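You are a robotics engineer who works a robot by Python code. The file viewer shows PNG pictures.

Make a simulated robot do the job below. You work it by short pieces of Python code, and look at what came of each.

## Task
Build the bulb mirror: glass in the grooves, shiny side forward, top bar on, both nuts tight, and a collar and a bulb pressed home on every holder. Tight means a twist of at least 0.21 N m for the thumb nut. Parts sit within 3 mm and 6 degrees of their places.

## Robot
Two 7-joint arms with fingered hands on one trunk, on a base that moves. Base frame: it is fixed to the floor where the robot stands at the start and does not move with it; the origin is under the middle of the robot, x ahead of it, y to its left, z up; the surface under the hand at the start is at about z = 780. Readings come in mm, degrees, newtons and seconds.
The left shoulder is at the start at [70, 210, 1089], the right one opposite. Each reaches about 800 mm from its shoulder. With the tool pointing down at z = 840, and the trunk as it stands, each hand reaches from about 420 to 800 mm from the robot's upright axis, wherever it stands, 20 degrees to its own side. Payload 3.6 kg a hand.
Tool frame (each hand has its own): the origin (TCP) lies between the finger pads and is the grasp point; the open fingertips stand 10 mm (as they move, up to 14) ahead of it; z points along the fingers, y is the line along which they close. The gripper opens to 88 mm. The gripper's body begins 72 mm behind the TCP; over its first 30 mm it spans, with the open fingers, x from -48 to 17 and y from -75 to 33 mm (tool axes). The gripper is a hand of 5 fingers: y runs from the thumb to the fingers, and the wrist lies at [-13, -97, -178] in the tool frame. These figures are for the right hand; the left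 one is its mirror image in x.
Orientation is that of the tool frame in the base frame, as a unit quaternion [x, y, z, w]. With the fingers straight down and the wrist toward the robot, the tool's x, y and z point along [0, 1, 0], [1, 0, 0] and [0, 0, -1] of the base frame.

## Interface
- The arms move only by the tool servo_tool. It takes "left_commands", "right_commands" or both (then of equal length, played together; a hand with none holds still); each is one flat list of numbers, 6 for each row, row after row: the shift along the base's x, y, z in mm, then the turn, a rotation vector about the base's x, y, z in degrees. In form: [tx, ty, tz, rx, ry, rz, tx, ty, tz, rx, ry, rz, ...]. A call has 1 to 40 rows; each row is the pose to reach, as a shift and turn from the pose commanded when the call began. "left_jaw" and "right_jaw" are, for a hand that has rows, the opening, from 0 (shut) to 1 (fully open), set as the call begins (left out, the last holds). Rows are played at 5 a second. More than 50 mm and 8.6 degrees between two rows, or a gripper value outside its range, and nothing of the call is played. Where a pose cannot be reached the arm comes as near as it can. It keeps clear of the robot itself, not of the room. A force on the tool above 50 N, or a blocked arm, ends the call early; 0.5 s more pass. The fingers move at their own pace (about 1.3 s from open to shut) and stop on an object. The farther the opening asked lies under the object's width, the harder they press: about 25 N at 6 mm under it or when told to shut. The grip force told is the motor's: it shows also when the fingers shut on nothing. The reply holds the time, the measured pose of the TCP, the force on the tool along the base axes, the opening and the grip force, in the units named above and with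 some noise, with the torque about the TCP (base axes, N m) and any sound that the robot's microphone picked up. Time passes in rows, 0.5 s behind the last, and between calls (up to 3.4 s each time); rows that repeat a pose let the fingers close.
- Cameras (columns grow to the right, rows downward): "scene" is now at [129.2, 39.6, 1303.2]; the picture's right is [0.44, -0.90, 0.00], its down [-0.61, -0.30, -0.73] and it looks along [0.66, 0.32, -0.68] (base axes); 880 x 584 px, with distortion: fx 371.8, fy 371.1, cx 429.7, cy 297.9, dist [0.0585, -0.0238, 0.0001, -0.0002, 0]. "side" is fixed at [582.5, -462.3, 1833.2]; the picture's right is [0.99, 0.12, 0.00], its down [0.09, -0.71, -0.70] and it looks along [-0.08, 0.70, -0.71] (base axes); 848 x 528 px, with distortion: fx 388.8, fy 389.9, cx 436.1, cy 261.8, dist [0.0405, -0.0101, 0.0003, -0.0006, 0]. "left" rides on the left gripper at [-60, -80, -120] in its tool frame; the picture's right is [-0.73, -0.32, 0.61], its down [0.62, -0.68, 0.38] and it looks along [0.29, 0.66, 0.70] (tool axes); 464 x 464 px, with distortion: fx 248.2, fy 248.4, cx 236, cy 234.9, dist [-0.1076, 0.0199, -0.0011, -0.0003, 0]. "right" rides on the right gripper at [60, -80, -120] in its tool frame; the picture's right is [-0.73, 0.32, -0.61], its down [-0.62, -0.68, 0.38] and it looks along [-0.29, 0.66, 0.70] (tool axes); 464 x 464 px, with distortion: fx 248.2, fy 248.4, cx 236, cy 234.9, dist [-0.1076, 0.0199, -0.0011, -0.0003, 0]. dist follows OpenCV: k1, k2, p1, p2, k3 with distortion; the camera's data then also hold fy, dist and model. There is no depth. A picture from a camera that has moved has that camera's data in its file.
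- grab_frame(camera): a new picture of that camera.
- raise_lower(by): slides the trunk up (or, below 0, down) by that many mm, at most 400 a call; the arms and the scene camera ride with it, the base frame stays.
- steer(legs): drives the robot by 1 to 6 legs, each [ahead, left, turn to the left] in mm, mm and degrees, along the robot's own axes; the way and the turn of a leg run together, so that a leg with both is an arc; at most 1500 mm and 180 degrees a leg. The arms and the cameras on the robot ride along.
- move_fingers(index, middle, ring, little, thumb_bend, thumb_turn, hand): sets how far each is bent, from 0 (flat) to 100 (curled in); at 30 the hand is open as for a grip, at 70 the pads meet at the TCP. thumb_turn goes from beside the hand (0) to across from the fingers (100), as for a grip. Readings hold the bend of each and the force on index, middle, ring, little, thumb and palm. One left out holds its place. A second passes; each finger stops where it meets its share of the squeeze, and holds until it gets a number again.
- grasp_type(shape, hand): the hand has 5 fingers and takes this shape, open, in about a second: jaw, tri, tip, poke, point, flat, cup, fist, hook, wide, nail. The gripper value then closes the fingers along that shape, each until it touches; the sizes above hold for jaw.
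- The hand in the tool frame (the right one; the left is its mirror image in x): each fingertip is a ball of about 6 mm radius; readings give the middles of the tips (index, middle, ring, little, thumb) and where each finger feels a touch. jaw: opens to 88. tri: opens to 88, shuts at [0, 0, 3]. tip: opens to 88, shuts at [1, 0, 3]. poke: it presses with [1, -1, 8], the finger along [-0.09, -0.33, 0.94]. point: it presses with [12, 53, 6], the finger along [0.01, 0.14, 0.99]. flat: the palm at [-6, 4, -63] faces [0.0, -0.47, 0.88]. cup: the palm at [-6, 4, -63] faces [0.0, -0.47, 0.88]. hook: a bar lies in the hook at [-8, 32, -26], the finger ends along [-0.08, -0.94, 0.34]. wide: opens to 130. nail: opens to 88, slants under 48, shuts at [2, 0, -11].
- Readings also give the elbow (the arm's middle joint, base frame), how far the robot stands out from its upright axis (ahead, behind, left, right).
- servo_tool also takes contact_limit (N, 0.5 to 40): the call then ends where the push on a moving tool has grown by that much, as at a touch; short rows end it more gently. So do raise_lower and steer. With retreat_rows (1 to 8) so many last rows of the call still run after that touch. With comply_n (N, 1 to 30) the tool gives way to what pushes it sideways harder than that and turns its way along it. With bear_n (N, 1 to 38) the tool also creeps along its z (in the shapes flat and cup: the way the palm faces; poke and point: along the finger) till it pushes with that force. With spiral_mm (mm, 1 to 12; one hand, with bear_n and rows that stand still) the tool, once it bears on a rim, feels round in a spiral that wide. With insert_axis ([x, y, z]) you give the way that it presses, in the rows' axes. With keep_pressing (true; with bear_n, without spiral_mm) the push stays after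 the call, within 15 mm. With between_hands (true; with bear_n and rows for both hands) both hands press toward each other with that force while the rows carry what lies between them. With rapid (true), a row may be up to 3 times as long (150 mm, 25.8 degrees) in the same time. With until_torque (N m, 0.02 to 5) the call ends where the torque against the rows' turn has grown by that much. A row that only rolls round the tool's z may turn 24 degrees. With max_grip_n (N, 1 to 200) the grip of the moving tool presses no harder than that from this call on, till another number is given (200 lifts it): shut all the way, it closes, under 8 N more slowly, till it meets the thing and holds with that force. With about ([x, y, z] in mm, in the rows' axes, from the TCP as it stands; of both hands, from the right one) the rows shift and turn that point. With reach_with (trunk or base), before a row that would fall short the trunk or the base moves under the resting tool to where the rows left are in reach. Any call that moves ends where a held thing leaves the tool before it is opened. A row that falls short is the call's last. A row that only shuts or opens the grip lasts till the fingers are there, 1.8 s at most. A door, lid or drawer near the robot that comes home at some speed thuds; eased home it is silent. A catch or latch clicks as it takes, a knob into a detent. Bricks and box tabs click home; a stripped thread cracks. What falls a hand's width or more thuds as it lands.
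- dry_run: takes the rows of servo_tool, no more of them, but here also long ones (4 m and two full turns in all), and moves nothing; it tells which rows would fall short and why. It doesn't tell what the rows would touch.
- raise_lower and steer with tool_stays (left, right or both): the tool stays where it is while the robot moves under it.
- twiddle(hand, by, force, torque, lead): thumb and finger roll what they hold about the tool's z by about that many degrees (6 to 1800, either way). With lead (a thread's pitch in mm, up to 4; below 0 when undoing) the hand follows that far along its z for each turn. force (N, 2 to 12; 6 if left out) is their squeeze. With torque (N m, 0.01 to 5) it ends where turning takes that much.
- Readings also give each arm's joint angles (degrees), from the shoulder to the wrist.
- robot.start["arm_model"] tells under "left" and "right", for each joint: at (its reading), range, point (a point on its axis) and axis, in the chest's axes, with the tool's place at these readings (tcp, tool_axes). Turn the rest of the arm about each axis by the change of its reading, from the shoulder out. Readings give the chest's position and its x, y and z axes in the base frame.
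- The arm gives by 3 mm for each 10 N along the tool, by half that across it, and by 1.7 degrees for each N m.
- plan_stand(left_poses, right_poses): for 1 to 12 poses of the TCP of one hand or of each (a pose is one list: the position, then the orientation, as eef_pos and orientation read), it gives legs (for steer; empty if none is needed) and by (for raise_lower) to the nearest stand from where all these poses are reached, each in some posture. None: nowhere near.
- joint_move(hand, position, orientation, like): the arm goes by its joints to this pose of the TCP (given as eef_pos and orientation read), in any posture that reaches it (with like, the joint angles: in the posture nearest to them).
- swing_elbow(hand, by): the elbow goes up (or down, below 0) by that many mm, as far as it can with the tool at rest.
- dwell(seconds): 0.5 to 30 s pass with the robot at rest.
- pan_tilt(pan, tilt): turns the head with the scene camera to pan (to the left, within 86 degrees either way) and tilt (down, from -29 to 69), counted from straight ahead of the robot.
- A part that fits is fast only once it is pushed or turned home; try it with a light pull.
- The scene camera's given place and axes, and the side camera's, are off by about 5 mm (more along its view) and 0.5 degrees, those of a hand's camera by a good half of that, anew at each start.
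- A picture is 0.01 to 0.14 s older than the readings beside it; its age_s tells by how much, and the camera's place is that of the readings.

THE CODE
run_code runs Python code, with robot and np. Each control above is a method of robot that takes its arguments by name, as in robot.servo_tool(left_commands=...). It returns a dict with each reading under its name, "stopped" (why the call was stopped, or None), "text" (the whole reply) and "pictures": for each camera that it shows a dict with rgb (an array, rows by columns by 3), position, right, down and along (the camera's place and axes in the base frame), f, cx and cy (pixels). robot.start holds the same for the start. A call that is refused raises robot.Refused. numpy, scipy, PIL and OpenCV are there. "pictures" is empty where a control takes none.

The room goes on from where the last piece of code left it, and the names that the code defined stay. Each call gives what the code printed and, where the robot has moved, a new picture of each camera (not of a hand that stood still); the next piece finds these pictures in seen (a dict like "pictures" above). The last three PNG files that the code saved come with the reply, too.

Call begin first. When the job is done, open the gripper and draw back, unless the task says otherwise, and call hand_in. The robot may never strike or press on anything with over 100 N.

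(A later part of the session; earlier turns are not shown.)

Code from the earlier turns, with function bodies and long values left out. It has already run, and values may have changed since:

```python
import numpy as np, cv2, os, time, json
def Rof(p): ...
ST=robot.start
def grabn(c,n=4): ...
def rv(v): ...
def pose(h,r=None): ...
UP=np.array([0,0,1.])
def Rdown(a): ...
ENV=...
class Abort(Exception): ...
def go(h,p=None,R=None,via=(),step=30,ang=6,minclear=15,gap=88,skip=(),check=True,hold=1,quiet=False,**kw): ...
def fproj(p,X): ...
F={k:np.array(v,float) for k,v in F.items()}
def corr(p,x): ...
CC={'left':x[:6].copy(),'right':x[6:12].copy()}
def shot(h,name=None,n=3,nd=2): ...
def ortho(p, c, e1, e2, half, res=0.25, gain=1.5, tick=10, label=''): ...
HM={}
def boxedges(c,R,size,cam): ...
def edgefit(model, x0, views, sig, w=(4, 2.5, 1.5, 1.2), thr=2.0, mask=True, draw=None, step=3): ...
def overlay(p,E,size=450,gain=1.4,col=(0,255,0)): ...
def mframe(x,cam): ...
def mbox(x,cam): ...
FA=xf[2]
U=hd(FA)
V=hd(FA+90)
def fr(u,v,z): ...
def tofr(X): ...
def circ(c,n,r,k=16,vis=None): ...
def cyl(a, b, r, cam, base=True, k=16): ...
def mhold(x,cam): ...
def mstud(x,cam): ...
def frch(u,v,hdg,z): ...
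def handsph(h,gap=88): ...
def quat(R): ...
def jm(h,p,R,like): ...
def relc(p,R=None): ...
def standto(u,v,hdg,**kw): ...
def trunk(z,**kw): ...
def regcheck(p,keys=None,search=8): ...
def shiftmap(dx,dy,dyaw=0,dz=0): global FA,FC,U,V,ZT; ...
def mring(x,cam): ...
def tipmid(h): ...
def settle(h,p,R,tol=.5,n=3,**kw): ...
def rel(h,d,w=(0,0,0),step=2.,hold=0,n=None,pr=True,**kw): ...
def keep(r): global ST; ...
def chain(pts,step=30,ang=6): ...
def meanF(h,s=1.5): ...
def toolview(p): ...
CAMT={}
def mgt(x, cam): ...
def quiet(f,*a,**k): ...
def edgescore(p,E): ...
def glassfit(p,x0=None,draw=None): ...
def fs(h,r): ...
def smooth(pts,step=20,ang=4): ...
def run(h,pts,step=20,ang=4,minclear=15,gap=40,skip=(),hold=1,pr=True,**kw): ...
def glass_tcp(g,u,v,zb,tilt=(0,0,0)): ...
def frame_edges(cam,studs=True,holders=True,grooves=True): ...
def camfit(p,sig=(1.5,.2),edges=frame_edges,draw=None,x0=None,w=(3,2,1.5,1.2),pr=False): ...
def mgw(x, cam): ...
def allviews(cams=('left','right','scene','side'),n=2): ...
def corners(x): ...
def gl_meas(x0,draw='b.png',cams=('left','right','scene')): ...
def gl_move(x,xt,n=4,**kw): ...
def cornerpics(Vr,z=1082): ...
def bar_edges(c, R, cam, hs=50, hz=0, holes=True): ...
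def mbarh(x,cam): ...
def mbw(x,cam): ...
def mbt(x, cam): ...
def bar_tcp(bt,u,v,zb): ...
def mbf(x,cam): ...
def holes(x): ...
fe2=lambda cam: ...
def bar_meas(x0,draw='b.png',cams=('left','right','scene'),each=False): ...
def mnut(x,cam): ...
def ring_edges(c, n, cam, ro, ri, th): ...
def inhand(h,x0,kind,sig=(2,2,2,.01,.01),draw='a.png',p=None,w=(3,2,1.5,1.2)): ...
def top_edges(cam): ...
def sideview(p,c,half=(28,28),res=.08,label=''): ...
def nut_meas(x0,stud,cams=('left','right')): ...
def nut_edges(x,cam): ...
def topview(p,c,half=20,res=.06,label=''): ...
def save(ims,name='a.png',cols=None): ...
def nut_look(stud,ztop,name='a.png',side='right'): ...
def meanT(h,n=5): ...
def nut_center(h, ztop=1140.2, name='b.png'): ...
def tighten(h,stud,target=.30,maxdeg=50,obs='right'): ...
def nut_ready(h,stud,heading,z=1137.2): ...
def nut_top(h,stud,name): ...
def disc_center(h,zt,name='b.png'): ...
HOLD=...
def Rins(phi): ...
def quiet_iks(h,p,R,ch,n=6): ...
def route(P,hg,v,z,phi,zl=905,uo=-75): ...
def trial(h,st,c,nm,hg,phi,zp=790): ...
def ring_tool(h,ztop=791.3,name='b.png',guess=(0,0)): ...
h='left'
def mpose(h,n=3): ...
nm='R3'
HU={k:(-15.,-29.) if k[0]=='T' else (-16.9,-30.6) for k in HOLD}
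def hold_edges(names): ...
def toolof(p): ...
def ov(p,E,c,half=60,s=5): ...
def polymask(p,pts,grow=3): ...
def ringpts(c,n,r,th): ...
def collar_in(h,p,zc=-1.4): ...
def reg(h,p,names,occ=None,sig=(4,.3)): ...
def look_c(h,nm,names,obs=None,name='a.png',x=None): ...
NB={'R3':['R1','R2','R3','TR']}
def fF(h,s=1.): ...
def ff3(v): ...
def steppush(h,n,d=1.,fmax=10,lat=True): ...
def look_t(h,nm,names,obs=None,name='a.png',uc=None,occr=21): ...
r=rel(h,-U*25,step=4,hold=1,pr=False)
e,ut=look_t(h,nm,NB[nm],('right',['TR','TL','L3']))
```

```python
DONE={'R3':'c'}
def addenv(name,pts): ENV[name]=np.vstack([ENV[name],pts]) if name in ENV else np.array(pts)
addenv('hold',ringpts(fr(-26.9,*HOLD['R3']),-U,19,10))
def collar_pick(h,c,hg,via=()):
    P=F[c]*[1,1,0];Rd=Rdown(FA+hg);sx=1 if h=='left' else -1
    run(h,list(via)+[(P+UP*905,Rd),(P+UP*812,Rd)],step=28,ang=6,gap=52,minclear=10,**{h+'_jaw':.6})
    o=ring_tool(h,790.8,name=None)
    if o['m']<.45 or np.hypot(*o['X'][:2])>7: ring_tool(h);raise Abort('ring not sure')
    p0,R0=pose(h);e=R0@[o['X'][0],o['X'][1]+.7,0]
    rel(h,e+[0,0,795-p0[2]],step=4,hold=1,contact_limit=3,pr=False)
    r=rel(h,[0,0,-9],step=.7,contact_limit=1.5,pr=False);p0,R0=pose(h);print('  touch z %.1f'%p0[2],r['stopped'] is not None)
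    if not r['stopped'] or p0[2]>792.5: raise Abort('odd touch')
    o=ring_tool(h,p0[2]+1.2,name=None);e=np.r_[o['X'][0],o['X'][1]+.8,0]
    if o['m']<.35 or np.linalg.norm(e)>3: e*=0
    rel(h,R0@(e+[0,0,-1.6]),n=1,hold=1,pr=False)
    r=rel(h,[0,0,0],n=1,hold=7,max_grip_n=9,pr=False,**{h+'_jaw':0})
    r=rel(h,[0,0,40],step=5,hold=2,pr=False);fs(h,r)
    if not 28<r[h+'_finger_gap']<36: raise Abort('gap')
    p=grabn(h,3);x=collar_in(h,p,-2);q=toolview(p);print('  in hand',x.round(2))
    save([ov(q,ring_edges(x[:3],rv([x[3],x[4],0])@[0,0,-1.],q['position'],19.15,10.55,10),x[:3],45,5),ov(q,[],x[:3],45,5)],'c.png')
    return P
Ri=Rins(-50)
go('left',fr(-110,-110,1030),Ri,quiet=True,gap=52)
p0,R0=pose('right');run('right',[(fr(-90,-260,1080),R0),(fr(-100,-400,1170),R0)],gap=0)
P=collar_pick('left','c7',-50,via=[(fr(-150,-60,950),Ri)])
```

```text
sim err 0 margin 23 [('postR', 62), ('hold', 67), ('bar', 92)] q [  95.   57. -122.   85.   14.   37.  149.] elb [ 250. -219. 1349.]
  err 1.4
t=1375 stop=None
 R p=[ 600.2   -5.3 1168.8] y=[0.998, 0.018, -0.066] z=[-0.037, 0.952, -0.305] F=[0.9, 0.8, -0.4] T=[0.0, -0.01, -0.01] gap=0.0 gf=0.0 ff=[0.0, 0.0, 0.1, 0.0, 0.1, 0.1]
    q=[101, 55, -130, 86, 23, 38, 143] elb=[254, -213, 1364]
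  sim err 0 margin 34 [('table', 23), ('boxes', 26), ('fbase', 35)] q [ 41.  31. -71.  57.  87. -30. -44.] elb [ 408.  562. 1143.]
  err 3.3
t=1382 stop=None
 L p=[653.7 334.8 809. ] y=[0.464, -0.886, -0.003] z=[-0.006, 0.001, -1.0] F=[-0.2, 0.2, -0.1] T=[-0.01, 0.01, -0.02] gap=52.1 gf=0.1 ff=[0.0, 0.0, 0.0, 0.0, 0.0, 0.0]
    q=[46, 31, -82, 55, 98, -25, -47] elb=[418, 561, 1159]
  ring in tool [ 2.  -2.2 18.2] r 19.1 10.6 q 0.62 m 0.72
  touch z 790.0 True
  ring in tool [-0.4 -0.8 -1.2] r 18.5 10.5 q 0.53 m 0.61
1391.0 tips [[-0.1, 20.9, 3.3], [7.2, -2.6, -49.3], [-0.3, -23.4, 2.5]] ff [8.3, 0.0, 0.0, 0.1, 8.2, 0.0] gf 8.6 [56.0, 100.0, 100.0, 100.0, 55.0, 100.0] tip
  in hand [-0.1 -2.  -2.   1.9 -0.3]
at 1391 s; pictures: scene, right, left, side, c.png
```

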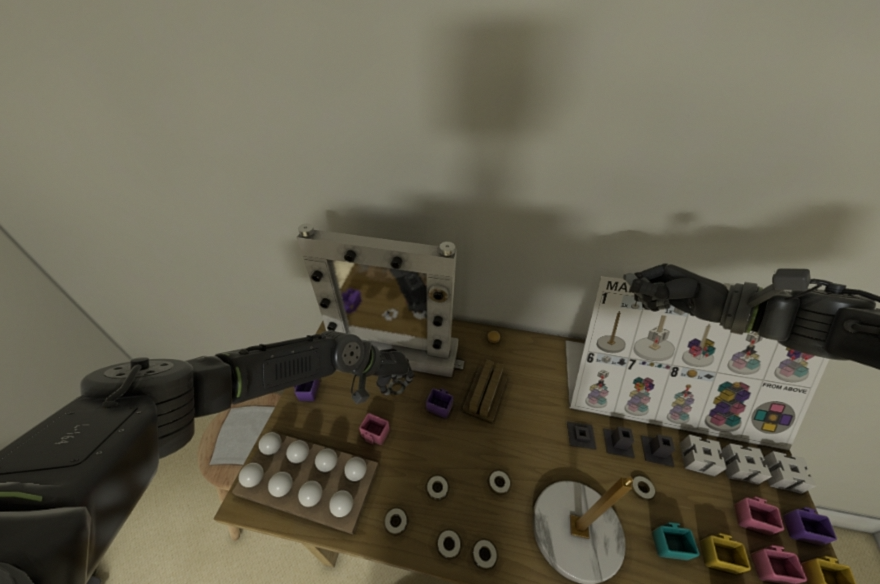

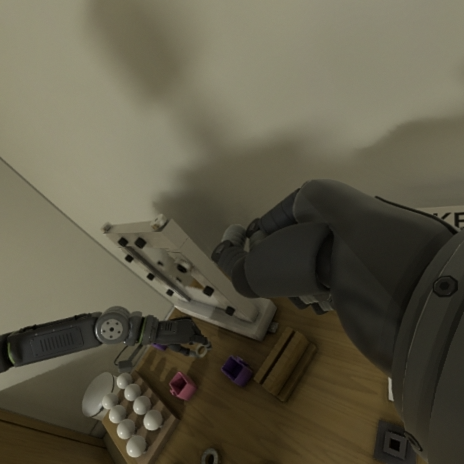

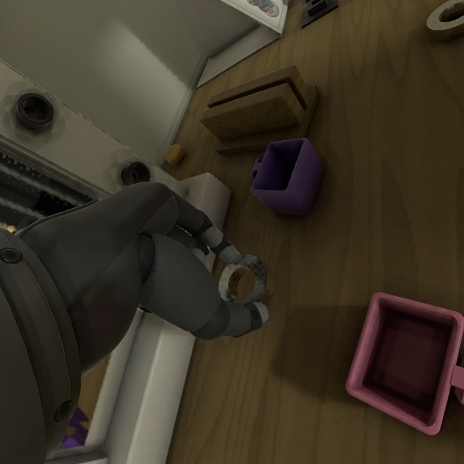

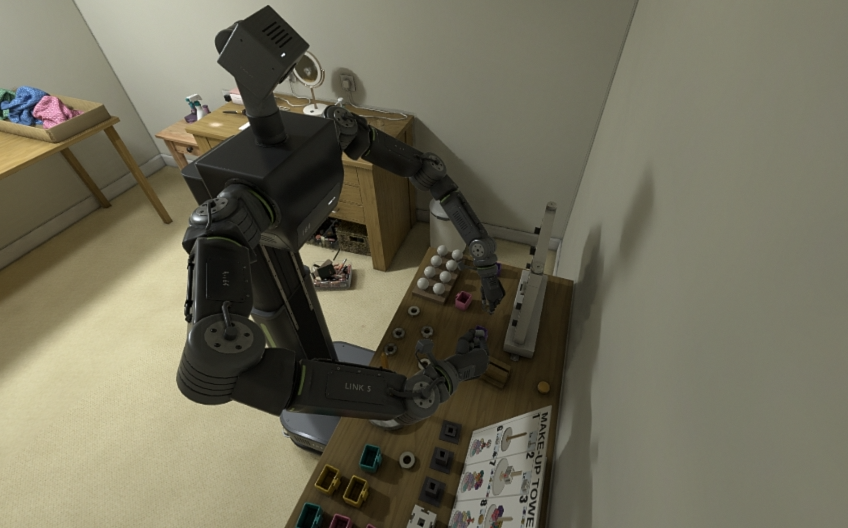

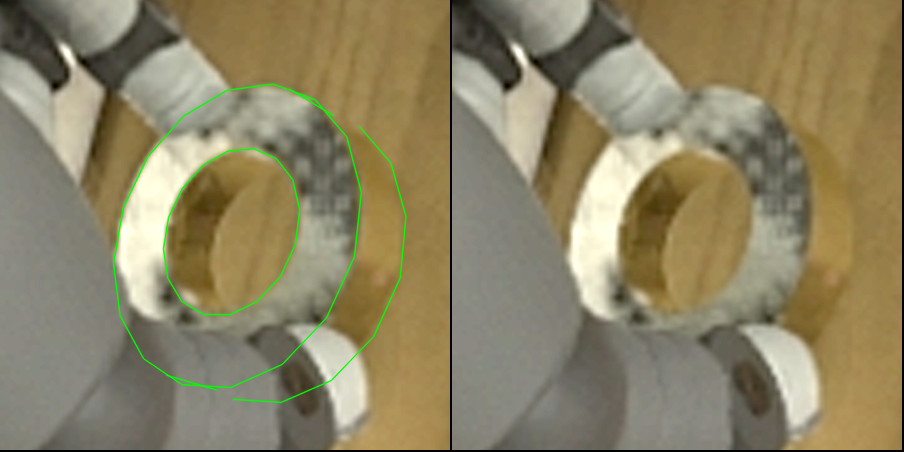

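```python
def collar_in(h,p,zc=-1.0):
    t=np.array(ST[h+'_fingertips']);m=(t[0]+t[4])/2
    x=quiet(inhand,h,[m[0],m[1],zc,0,0],'c',sig=(1,1,.05,1.5,1.5),draw=None,p=p,w=(2,1.5,1.2))[0]
    c=CAMT[h][0];d=x[:3]-c;d=d/d[2];dz=.6*(m[1]-x[1])/d[1]+.4*(zc-x[2]);x[:3]+=d*np.clip(dz,-1.5,1.5);return x
def collar_align(h,nm,names):
    e,uf,x=look_c(h,nm,names,None,'b.png');ue=HU[nm][1]
    if np.abs(e).max()>7 or np.abs(x[3:]).max()>6: raise Abort('far off')
    rel(h,U*(ue-14-uf)+V*e[0]+UP*e[1],step=6,hold=2,contact_limit=3,pr=False)
    e,uf,x=look_c(h,nm,names,None,'b.png')
    rel(h,U*(ue-4-uf)+V*e[0]+UP*e[1],step=3,hold=2,contact_limit=3,pr=False)
    for i in range(3):
        e,uf,x=look_c(h,nm,names,None,'b.png')
        if np.linalg.norm(e)<.45: break
        rel(h,U*.5+V*e[0]*.8+UP*e[1]*.8,n=1,hold=2,pr=False)
    return uf
def collar_slide(h,nm,uf):
    u0=tofr(pose(h)[0])[0]-uf;uface=HU[nm][0]
    for i in range(4):
        ufar=tofr(pose(h)[0])[0]-u0
        r=rel(h,U*(uface-ufar+4),step=.8,contact_limit=2.5,pr=False);f=ff3(r[h+'_contact_force']);ufar=tofr(pose(h)[0])[0]-u0
        print('  slide far u %.1f'%ufar,f,r['stopped'] is not None)
        if ufar>uface-2.2: return True
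        if ufar<HU[nm][1]+2.5 and -f[0]>1.0: return False
        rel(h,(V*f[1]+UP*f[2])*.3,n=1,hold=1,pr=False)
    return False
def collar_press(h,nm,names,fmax=12):
    J=lambda a:{h+'_jaw':a}
    rel(h,-U*1.5,n=1,hold=1,pr=False)
    rel(h,[0,0,0],n=1,hold=4,pr=False,**J(.56))
    rel(h,-U*17,step=4,hold=1,pr=False)
    rel(h,[0,0,0],n=1,hold=5,pr=False,**J(.22));keep(robot.move_fingers(little=100,hand=h))
    e,ut=look_t(h,nm,names,None,'b.png')
    if np.abs(e).max()>3.5: raise Abort('press offset')
    rel(h,U*(HU[nm][0]-21-ut)+V*e[0]+UP*(e[1]-.5),n=2,hold=1,contact_limit=2,pr=False)
    r=rel(h,U*16,step=.8,contact_limit=fmax,pr=False);print('  press',tofr(pose(h)[0]),ff3(r[h+'_contact_force']),r[h+'_finger forces'])
    rel(h,-U*30,step=3,hold=1,pr=False);keep(robot.grasp_type(shape='tip',hand=h))
    look_t(h,nm,names,None,'a.png');DONE[nm]='c';addenv('hold',ringpts(fr(HU[nm][0]-10,*HOLD[nm]),-U,19,10))
nm='R2';v,z=HOLD[nm];NB[nm]=['R1','R2']
run(h,route(P,-50,v,z,-50,uo=-85)[1:],step=25,ang=5,gap=34);fs(h,ST)
uf=collar_align(h,nm,NB[nm])
ok=collar_slide(h,nm,uf);print(ok)
e,uf,x=look_c(h,nm,NB[nm],None,'a.png')
```

```text
sim err 0 margin 40 [('boxes', 35), ('hold', 46), ('table', 46)] q [ 36.  39. -75.  92. -28. -23. -39.] elb [ 384.  602. 1145.]
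  err 2.5
t=1398 stop=None
 L p=[672.  263.2 963.1] y=[-0.159, -0.752, -0.64] z=[0.979, -0.204, -0.003] F=[0.4, 0.8, 0.4] T=[0.01, -0.01, -0.01] gap=31.7 gf=8.8 ff=[8.3, 0.0, 0.0, 0.0, 8.3, 0.1]
    q=[43, 40, -86, 93, -33, -27, -28] elb=[403, 606, 1168]
1398.3 tips [[-0.1, 20.9, 3.3], [7.2, -2.6, -49.3], [-0.3, -23.4, 2.5]] ff [8.3, 0.0, 0.0, 0.0, 8.3, 0.1] gf 8.8 [56.0, 100.0, 100.0, 100.0, 55.0, 100.0] tip
 collar [0.41, -1.32, -0.85, 1.31, -0.35] reg [2.2, -0.87, 0.57, 0.17, 0.06, -0.09] far u -73.0 need dv -0.34 dz -4.68 tilt v 1.2 z 0.2
 collar [1.11, -0.88, -0.6, 1.96, -0.17] reg [1.18, -2.23, 0.03, -0.05, 0.02, 0.02] far u -45.2 need dv 1.26 dz -0.02 tilt v 1.7 z 1.0
 collar [0.43, -1.24, -0.91, 0.96, -0.46] reg [2.59, -3.83, -0.58, 0.0, 0.05, -0.0] far u -33.2 need dv 1.03 dz 1.87 tilt v 1.3 z -0.1
 collar [0.43, -1.24, -0.92, 0.95, -0.48] reg [3.03, -3.78, -1.73, -0.01, -0.01, 0.09] far u -31.7 need dv 0.54 dz 0.65 tilt v 1.2 z 0.0
 collar [0.38, -1.23, -0.94, 0.85, -0.33] reg [3.11, -3.79, -1.72, -0.0, 0.01, 0.08] far u -31.9 need dv 0.49 dz 0.62 tilt v 1.0 z 0.1
  slide far u -29.9 [-2.2 -0.4 -1. ] True
False
 collar [0.49, -1.16, -1.08, 1.02, -0.13] reg [3.96, -3.34, -0.42, 0.01, 0.07, -0.0] far u -28.4 need dv -0.01 dz -0.69 tilt v 0.9 z 0.2
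at 1406 s; pictures: scene, left, side, b.png, a.png
```

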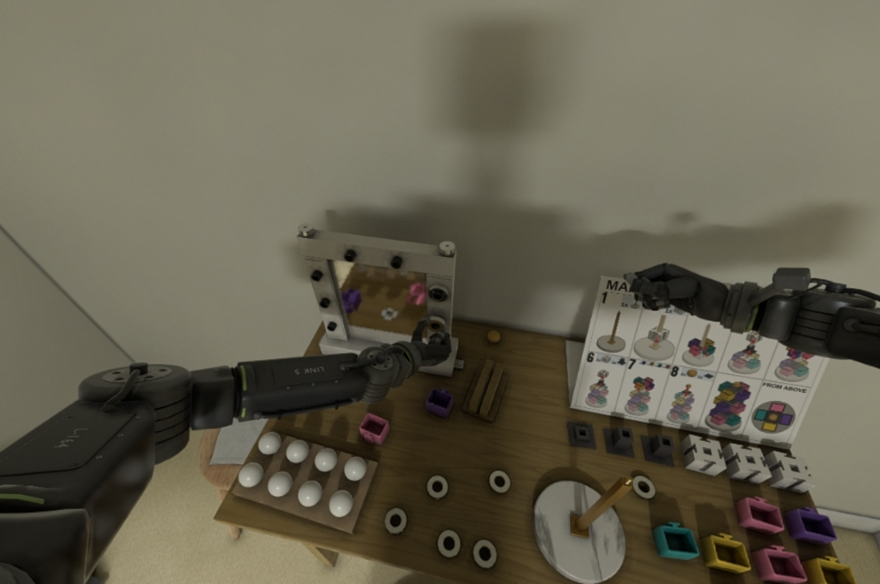

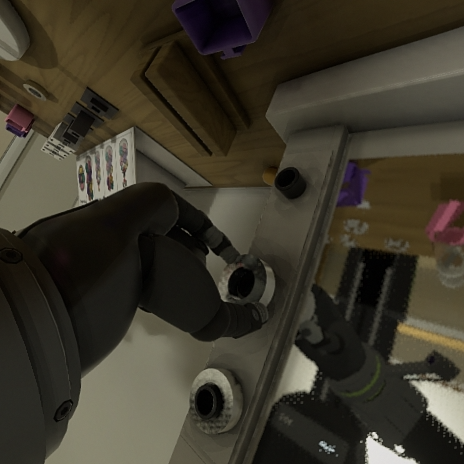

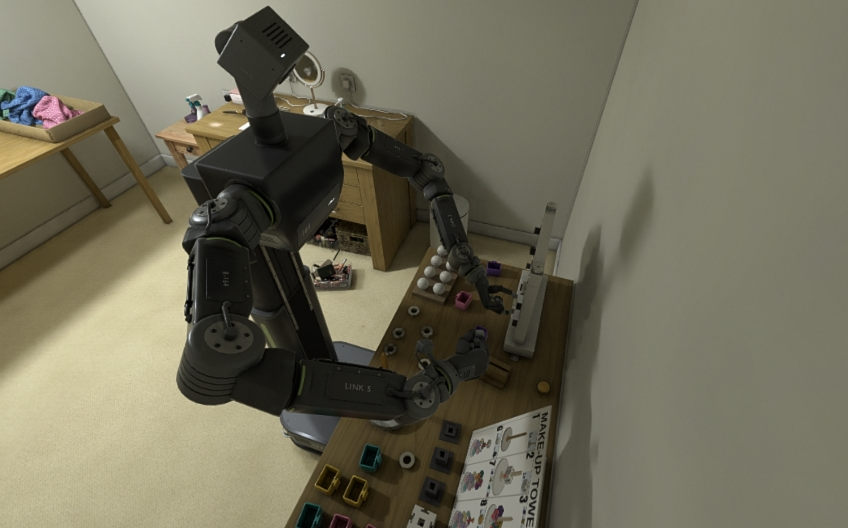

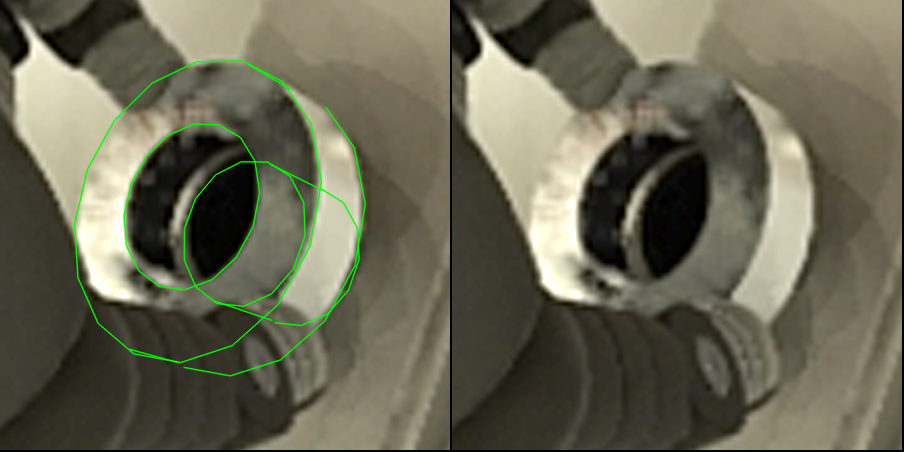

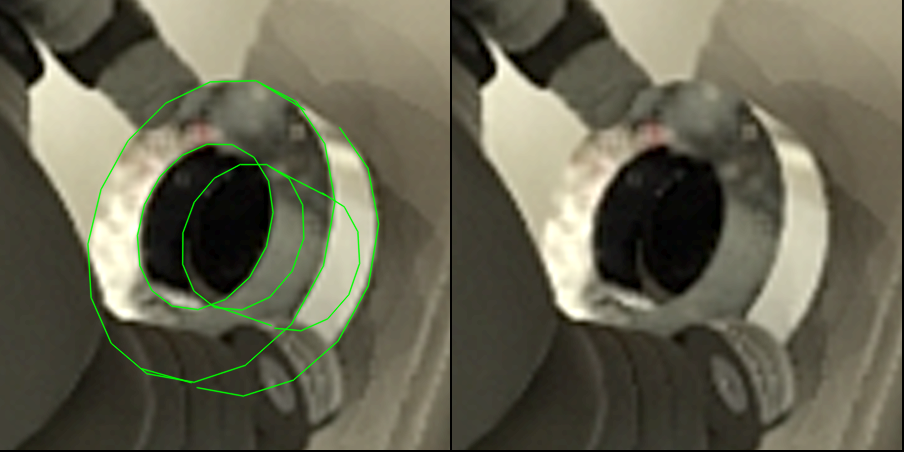

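```python
def hold_edges(names):
    def f(cam):
        E=[]
        for k in names:
            st=DONE.get(k);v,z=HOLD[k];a,b=HU[k]
            if st is None: E+=cyl(fr(a,v,z),fr(b,v,z),9.6,cam,k=14)
            elif st=='c':
                w=cam-fr(b,v,z);wp=w-U*(w@U)
                E+=circ(fr(b,v,z),-U,9.6,14,lambda d:d@wp<0)+cyl(fr(a,v,z-.8),fr(a-10,v,z-.8),19.1,cam,k=18)
        return E
    return f
NB['R2']=['R1','R2','R3']
p=grabn(h,4);x=collar_in(h,p);n=rv([x[3],x[4],0])@[0,0,-1.]
q,xx=reg(h,p,NB['R2'],ringpts(x[:3],n,19.15,10));print(xx.round(2))
save([ov(q,hold_edges(NB['R2'])(q['position'])+frame_edges(q['position'],False,False,True),fr(-25,-125,950),150,4)],'c.png')
e,uf,x=look_c(h,nm,NB[nm],None,'a.png')
```

```text
[ 1.9 -0.1  0.7 -0.1 -0.1 -0.2]
Traceback (most recent call last):
  File "code124", line 15, in <module>
    save([ov(q,hold_edges(NB['R2'])(q['position'])+frame_edges(q['position'],False,False,True),fr(-25,-125,950),150,4)],'c.png')
          ~~^^^^^^^^^^^^^^^^^^^^^^^^^^^^^^^^^^^^^^^^^^^^^^^^^^^^^^^^^^^^^^^^^^^^^^^^^^^^^^^^^^^^^^^^^^^^^^^^^^^^^^^^^^
  File "code112", line 23, in ov
    w=fproj(p,np.array([a,b]))@M[:,:2].T+M[:,2];cv2.line(im,tuple((w[0]*16).astype(int)),tuple((w[1]*16).astype(int)),(0,255,0),1,cv2.LINE_AA,4)
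                                                ~~~~~~~~^^^^^^^^^^^^^^^^^^^^^^^^^^^^^^^^^^^^^^^^^^^^^^^^^^^^^^^^^^^^^^^^^^^^^^^^^^^^^^^^^^^^^^^^
cv2.error: OpenCV(4.12.0) :-1: error: (-5:Bad argument) in function 'line'
> Overload resolution failed:
>  - Can't parse 'pt1'. Sequence item with index 0 has a wrong type
>  - Can't parse 'pt1'. Sequence item with index 0 has a wrong type
at 1406 s; pictures: none, as the robot has not moved
```

```python
def ov(p,E,c,half=60,s=5):
    uv=fproj(p,c)[0];x0,y0=int(uv[0]-half),int(uv[1]-half)
    M=np.array([[s,0,-s*x0+(s-1)/2],[0,s,-s*y0+(s-1)/2]],float);im=cv2.warpAffine(p['rgb'],M,(2*half*s,2*half*s),flags=cv2.INTER_CUBIC)
    im=np.clip((im/np.percentile(im,99.5))**.8*255,0,255).astype(np.uint8)
    for a,b,vv in E:
        if not vv: continue
        X=np.linspace(a,b,2+int(np.linalg.norm(b-a)/15));cc=(X-p['position'])@Rof(p);ok=(cc[:,2]>20)&(np.hypot(cc[:,0],cc[:,1])<1.6*cc[:,2])
        if ok.sum()<2: continue
        w=fproj(p,X[ok])@M[:,:2].T+M[:,2];cv2.polylines(im,[np.clip(w*16,-1e6,1e6).astype(np.int32)],False,(0,255,0),1,cv2.LINE_AA,4)
    return im
save([ov(q,hold_edges(NB['R2'])(q['position'])+frame_edges(q['position'],False,False,True),fr(-25,-125,965),150,4)],'c.png')
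e,uf,x=look_c(h,nm,NB[nm],None,'a.png')
```

```text
collar [0.52, -1.17, -1.07, 1.05, -0.04] reg [1.92, -0.07, 0.81, -0.13, -0.12, -0.2] far u -31.3 need dv -2.33 dz -2.61 tilt v 0.7 z 0.5
at 1406 s; pictures: c.png, a.png
```

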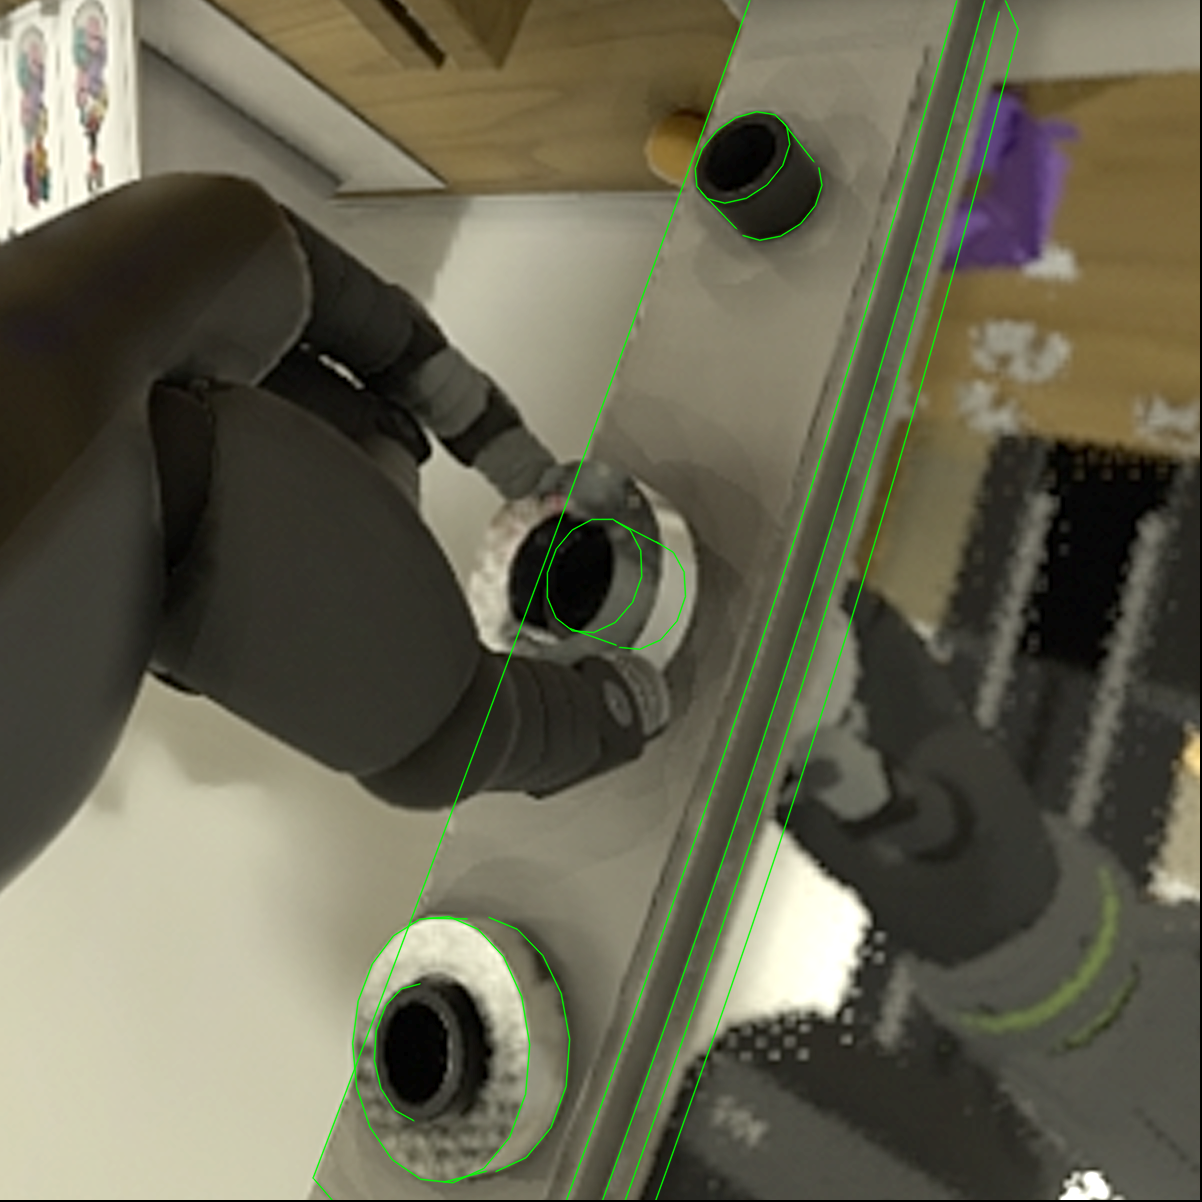

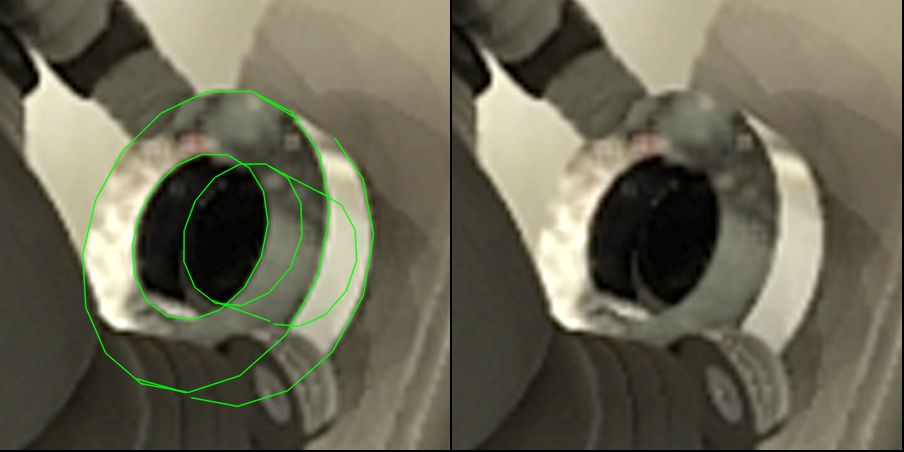

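```python
def reapproach(h,e,back,fwd,cl=2.5):
    rel(h,-U*back+V*e[0]+UP*e[1],step=3,hold=1,pr=False)
    return rel(h,U*fwd,step=2,hold=2,contact_limit=cl,pr=False)
def collar_fine(h,nm,names,e,uf,look=None,gap=4.,tol=.5):
    look=look or look_c;ue=HU[nm][1]
    for i in range(4):
        b=max(0,uf-(ue-gap-7));reapproach(h,e,b,ue-gap-uf+b)
        e,uf,x=look(h,nm,names,None,'b.png')
        if np.linalg.norm(e)<tol: break
        if np.linalg.norm(e)>4.5: raise Abort('far off')
    return uf
def collar_align(h,nm,names):
    e,uf,x=look_c(h,nm,names,None,'b.png');ue=HU[nm][1]
    if np.abs(e).max()>7 or np.abs(x[3:]).max()>6: raise Abort('far off')
    rel(h,U*(ue-16-uf)+V*e[0]+UP*e[1],step=6,hold=2,contact_limit=3,pr=False)
    e,uf,x=look_c(h,nm,names,None,'b.png')
    return collar_fine(h,nm,names,e,uf)
uf=collar_fine(h,nm,NB[nm],e,uf)
ok=collar_slide(h,nm,uf);print(ok)
e,uf,x=look_c(h,nm,NB[nm],None,'c.png')
if ok: collar_press(h,nm,NB[nm])
```

```text
collar [0.46, -1.26, -0.88, 1.91, -0.6] reg [0.87, -0.86, 0.09, -0.1, -0.11, -0.1] far u -34.7 need dv -0.67 dz 1.23 tilt v 1.8 z 0.6
 collar [0.46, -1.26, -0.87, 1.94, -0.41] reg [1.23, -0.57, -0.61, -0.11, -0.14, -0.15] far u -34.5 need dv 0.30 dz -0.82 tilt v 1.7 z 0.8
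 collar [0.56, -1.44, -0.92, 1.49, -0.1] reg [0.78, -0.61, -1.44, -0.03, -0.17, -0.31] far u -33.8 need dv 0.17 dz -0.43 tilt v 1.0 z 0.8
  slide far u -16.7 [-2.8  0.3 -0.4] True
True
 collar [0.74, -1.09, -0.91, 1.5, 0.46] reg [0.37, -1.06, -0.92, -0.13, -0.2, -0.18] far u -17.5 need dv 0.39 dz -0.79 tilt v 0.7 z 1.2
 reg [0.8, -0.81, -0.38, -0.08, -0.07, -0.12] tips u -41.6 need dv 0.63 dz -0.22
  press [ -37.4 -124.6  956.4] [-3.9  0.   0.1] [0.1, 0.0, 0.0, 0.0, 3.6, 0.0]
 reg [0.78, -0.6, -0.15, -0.08, -0.12, -0.04] tips u -61.8 need dv -0.73 dz 0.24
at 1434 s; pictures: scene, left, side, c.png, b.png, a.png
```

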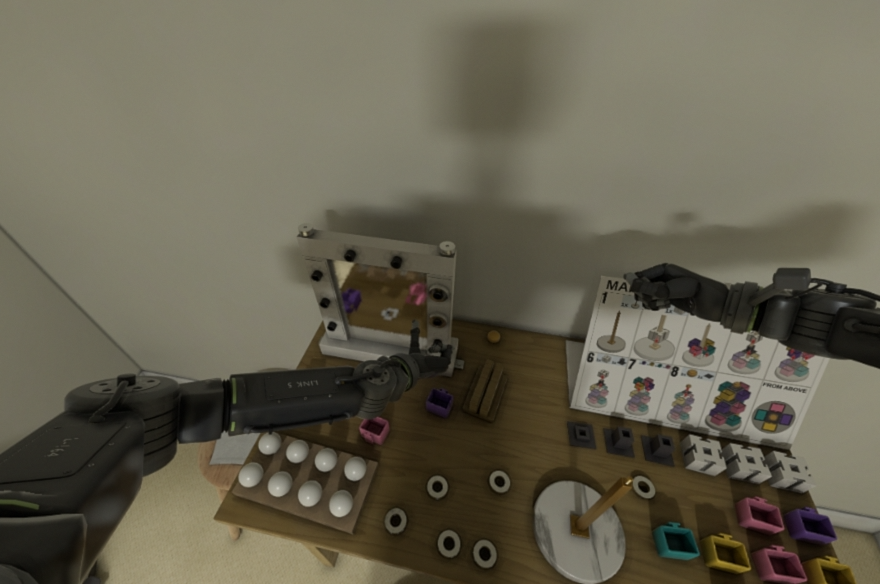

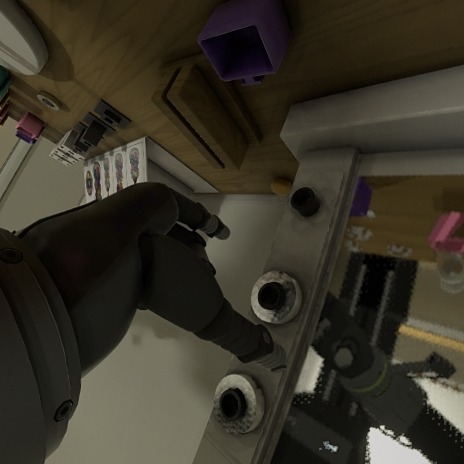

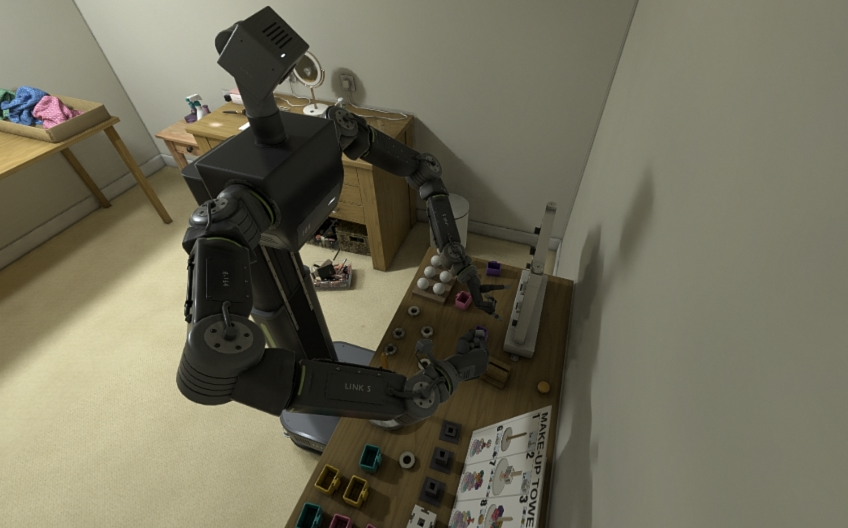

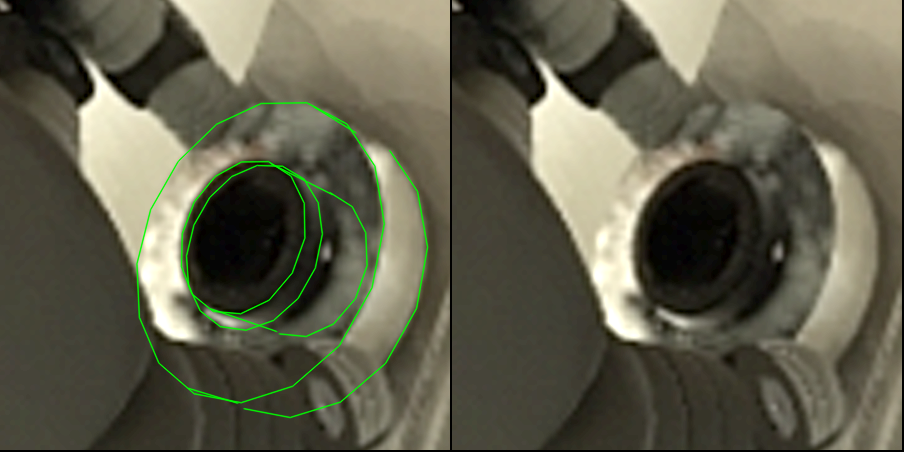

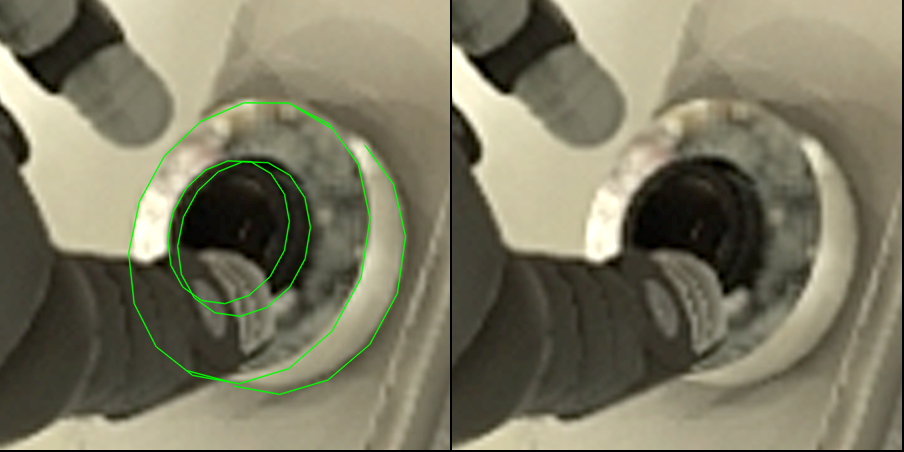

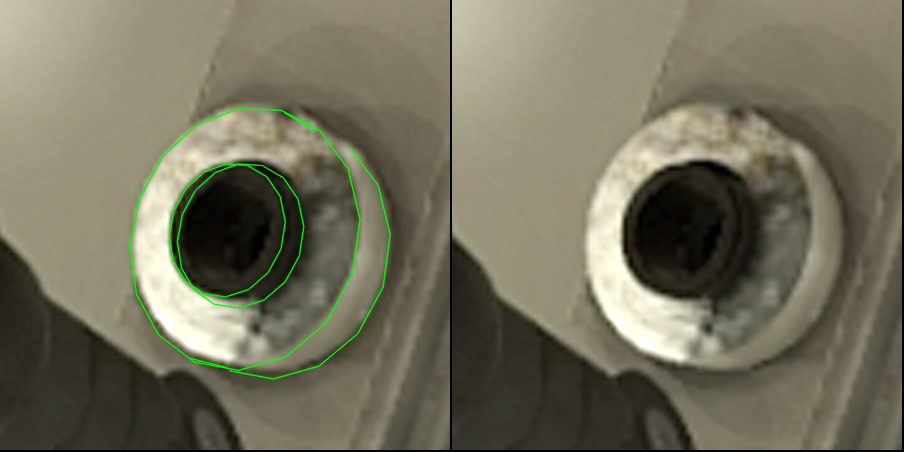

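```python
RX={'x0':np.array([1,-.6,-.4,-.08,-.12,-.1]),'sig':(.6,.15)}
def reg(h,p,names,occ=None):
    q=corr(p,CC[h]);q['mask']=HM[h].copy()
    if occ is not None: q['mask']=q['mask']|polymask(toolview(p),occ).astype(q['mask'].dtype)
    q2,xx=camfit(q,RX['sig'],edges=hold_edges(names),x0=RX['x0']);return q2,xx
def leave(h,phi):
    a=tofr(pose(h)[0]);return [(fr(-110,a[1],max(a[2],900)),Rins(phi)),(fr(-150,np.clip(a[1],-60,100) if h=='left' else a[1],950 if a[2]>930 else 930),Rins(phi))]
P=collar_pick('left','c2',-45,via=leave(h,-50))
nm='R1';v,z=HOLD[nm];NB[nm]=['R1','R2','R3']
run(h,route(P,-45,v,z,-50,uo=-85)[1:],step=25,ang=5,gap=34);fs(h,ST)
e,uf,x=look_c(h,nm,NB[nm],None,'a.png')
```

```text
sim err 0 margin 25 [('table', 23), ('hold', 35), ('postR', 45)] q [ 15.  32. -63.  97.  18. -40.  17.] elb [ 306.  590. 1087.]
  err 1.9
t=1441 stop=None
 L p=[463.2 250.6 813.5] y=[0.543, -0.84, -0.001] z=[0.003, 0.003, -1.0] F=[-0.4, 0.5, 0.2] T=[-0.01, 0.01, 0.02] gap=53.0 gf=0.1 ff=[0.1, 0.1, 0.1, 0.0, 0.1, 0.1]
    q=[17, 33, -66, 97, 17, -39, 21] elb=[313, 592, 1092]
  ring in tool [ 0.4  0.9 22.7] r 19.0 10.6 q 0.82 m 0.80
  touch z 790.0 True
  ring in tool [-0.3 -1.  -1.2] r 19.0 10.6 q 0.58 m 0.69
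1450.4 tips [[-0.1, 19.8, 3.4], [7.3, -1.9, -48.7], [-0.3, -24.8, 3.5]] ff [8.4, 0.0, 0.0, 0.0, 8.4, 0.0] gf 8.7 [56.0, 100.0, 100.0, 100.0, 55.0, 100.0] tip
  in hand [-0.1 -2.7 -1.5  2.6 -1.1]
  sim err 0 margin 27 [('boxes', 23), ('tray', 30), ('hold', 46)] q [ 27.  29. -67.  73. -62. -13. -16.] elb [ 354.  561. 1102.]
  err 0.8
t=1458 stop=None
 L p=[671.3 262.2 880.9] y=[-0.16, -0.754, -0.637] z=[0.979, -0.202, -0.007] F=[0.0, -0.1, -0.3] T=[-0.02, -0.04, -0.03] gap=31.1 gf=9.4 ff=[9.0, 0.0, 0.0, 0.0, 8.8, 0.0]
    q=[30, 30, -74, 74, -62, -17, -10] elb=[367, 567, 1113]
1458.0 tips [[-0.1, 19.8, 3.4], [7.3, -1.9, -48.7], [-0.3, -24.8, 3.5]] ff [9.0, 0.0, 0.0, 0.0, 8.8, 0.0] gf 9.4 [57.0, 100.0, 100.0, 100.0, 55.0, 100.0] tip
 collar [-0.01, -2.51, -0.98, 2.07, -1.33] reg [1.11, -1.98, -0.47, -0.07, 0.08, -0.09] far u -75.1 need dv -0.68 dz -2.80 tilt v 2.4 z -0.2
at 1458 s; pictures: scene, left, side, c.png, a.png
```

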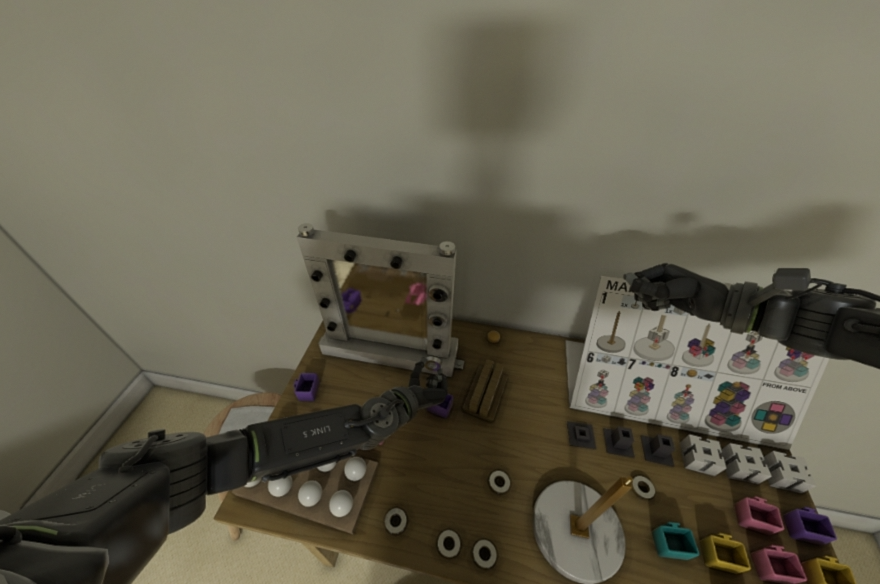

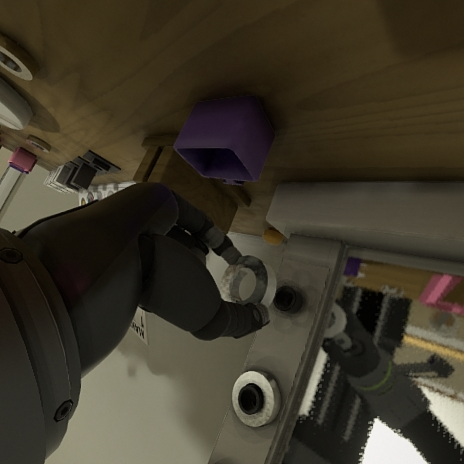

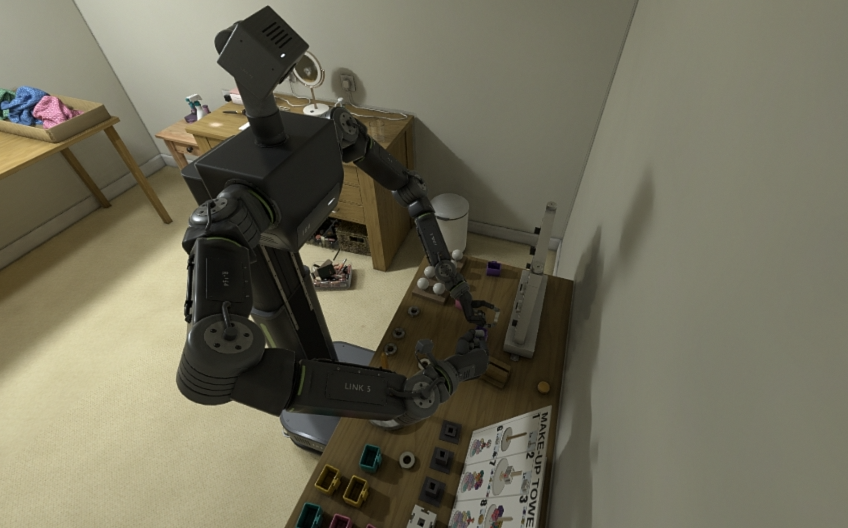

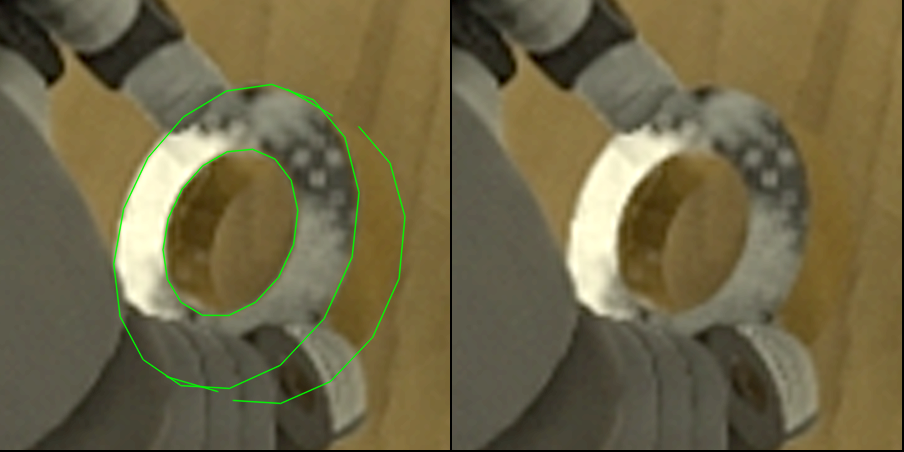

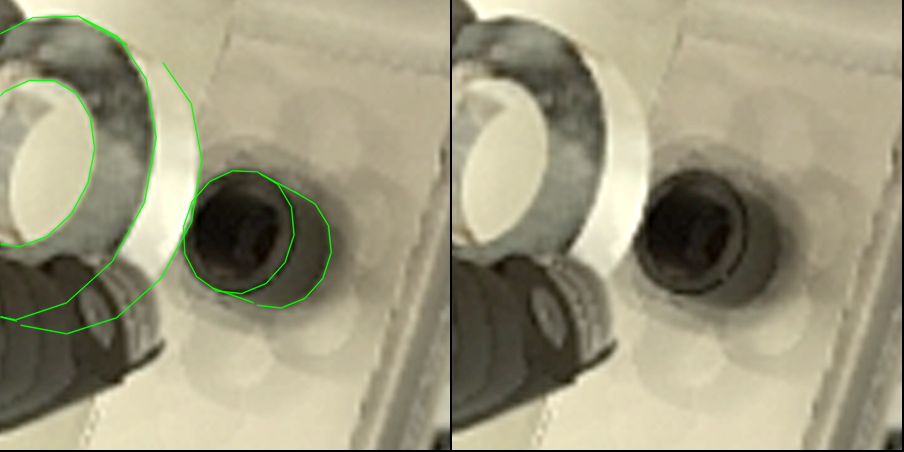

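```python
def collar_put(h,nm):
    uf=collar_align(h,nm,NB[nm])
    ok=collar_slide(h,nm,uf);print(ok)
    e,uf,x=look_c(h,nm,NB[nm],None,'c.png')
    if ok: collar_press(h,nm,NB[nm])
    return ok,e,uf
ok,e,uf=collar_put(h,nm)
```

```text
collar [-0.02, -2.51, -0.97, 2.18, -1.15] reg [1.09, -1.93, -0.49, -0.06, 0.09, -0.09] far u -75.1 need dv -0.72 dz -2.80 tilt v 2.4 z 0.1
 collar [-0.14, -2.47, -0.84, 2.34, -1.47] reg [0.18, 0.16, -0.46, -0.08, -0.11, -0.1] far u -45.4 need dv -0.45 dz -0.23 tilt v 2.6 z 0.1
 collar [-0.3, -2.49, -0.79, 2.43, -1.85] reg [1.21, -0.54, -0.52, -0.07, -0.09, -0.07] far u -34.4 need dv -0.59 dz 0.20 tilt v 3.1 z -0.2
 collar [-0.27, -2.48, -0.82, 2.24, -1.61] reg [0.94, -1.38, 0.36, -0.08, -0.13, -0.11] far u -34.7 need dv 0.46 dz -0.08 tilt v 2.7 z -0.0
  slide far u -32.1 [-1.4 -0.5 -0.2] True
False
 collar [0.15, -2.72, -0.95, 1.51, -0.39] reg [1.07, -0.7, 1.24, -0.08, -0.11, -0.1] far u -32.3 need dv 0.64 dz 0.78 tilt v 1.3 z 0.4
at 1467 s; pictures: scene, left, side, b.png, c.png
```

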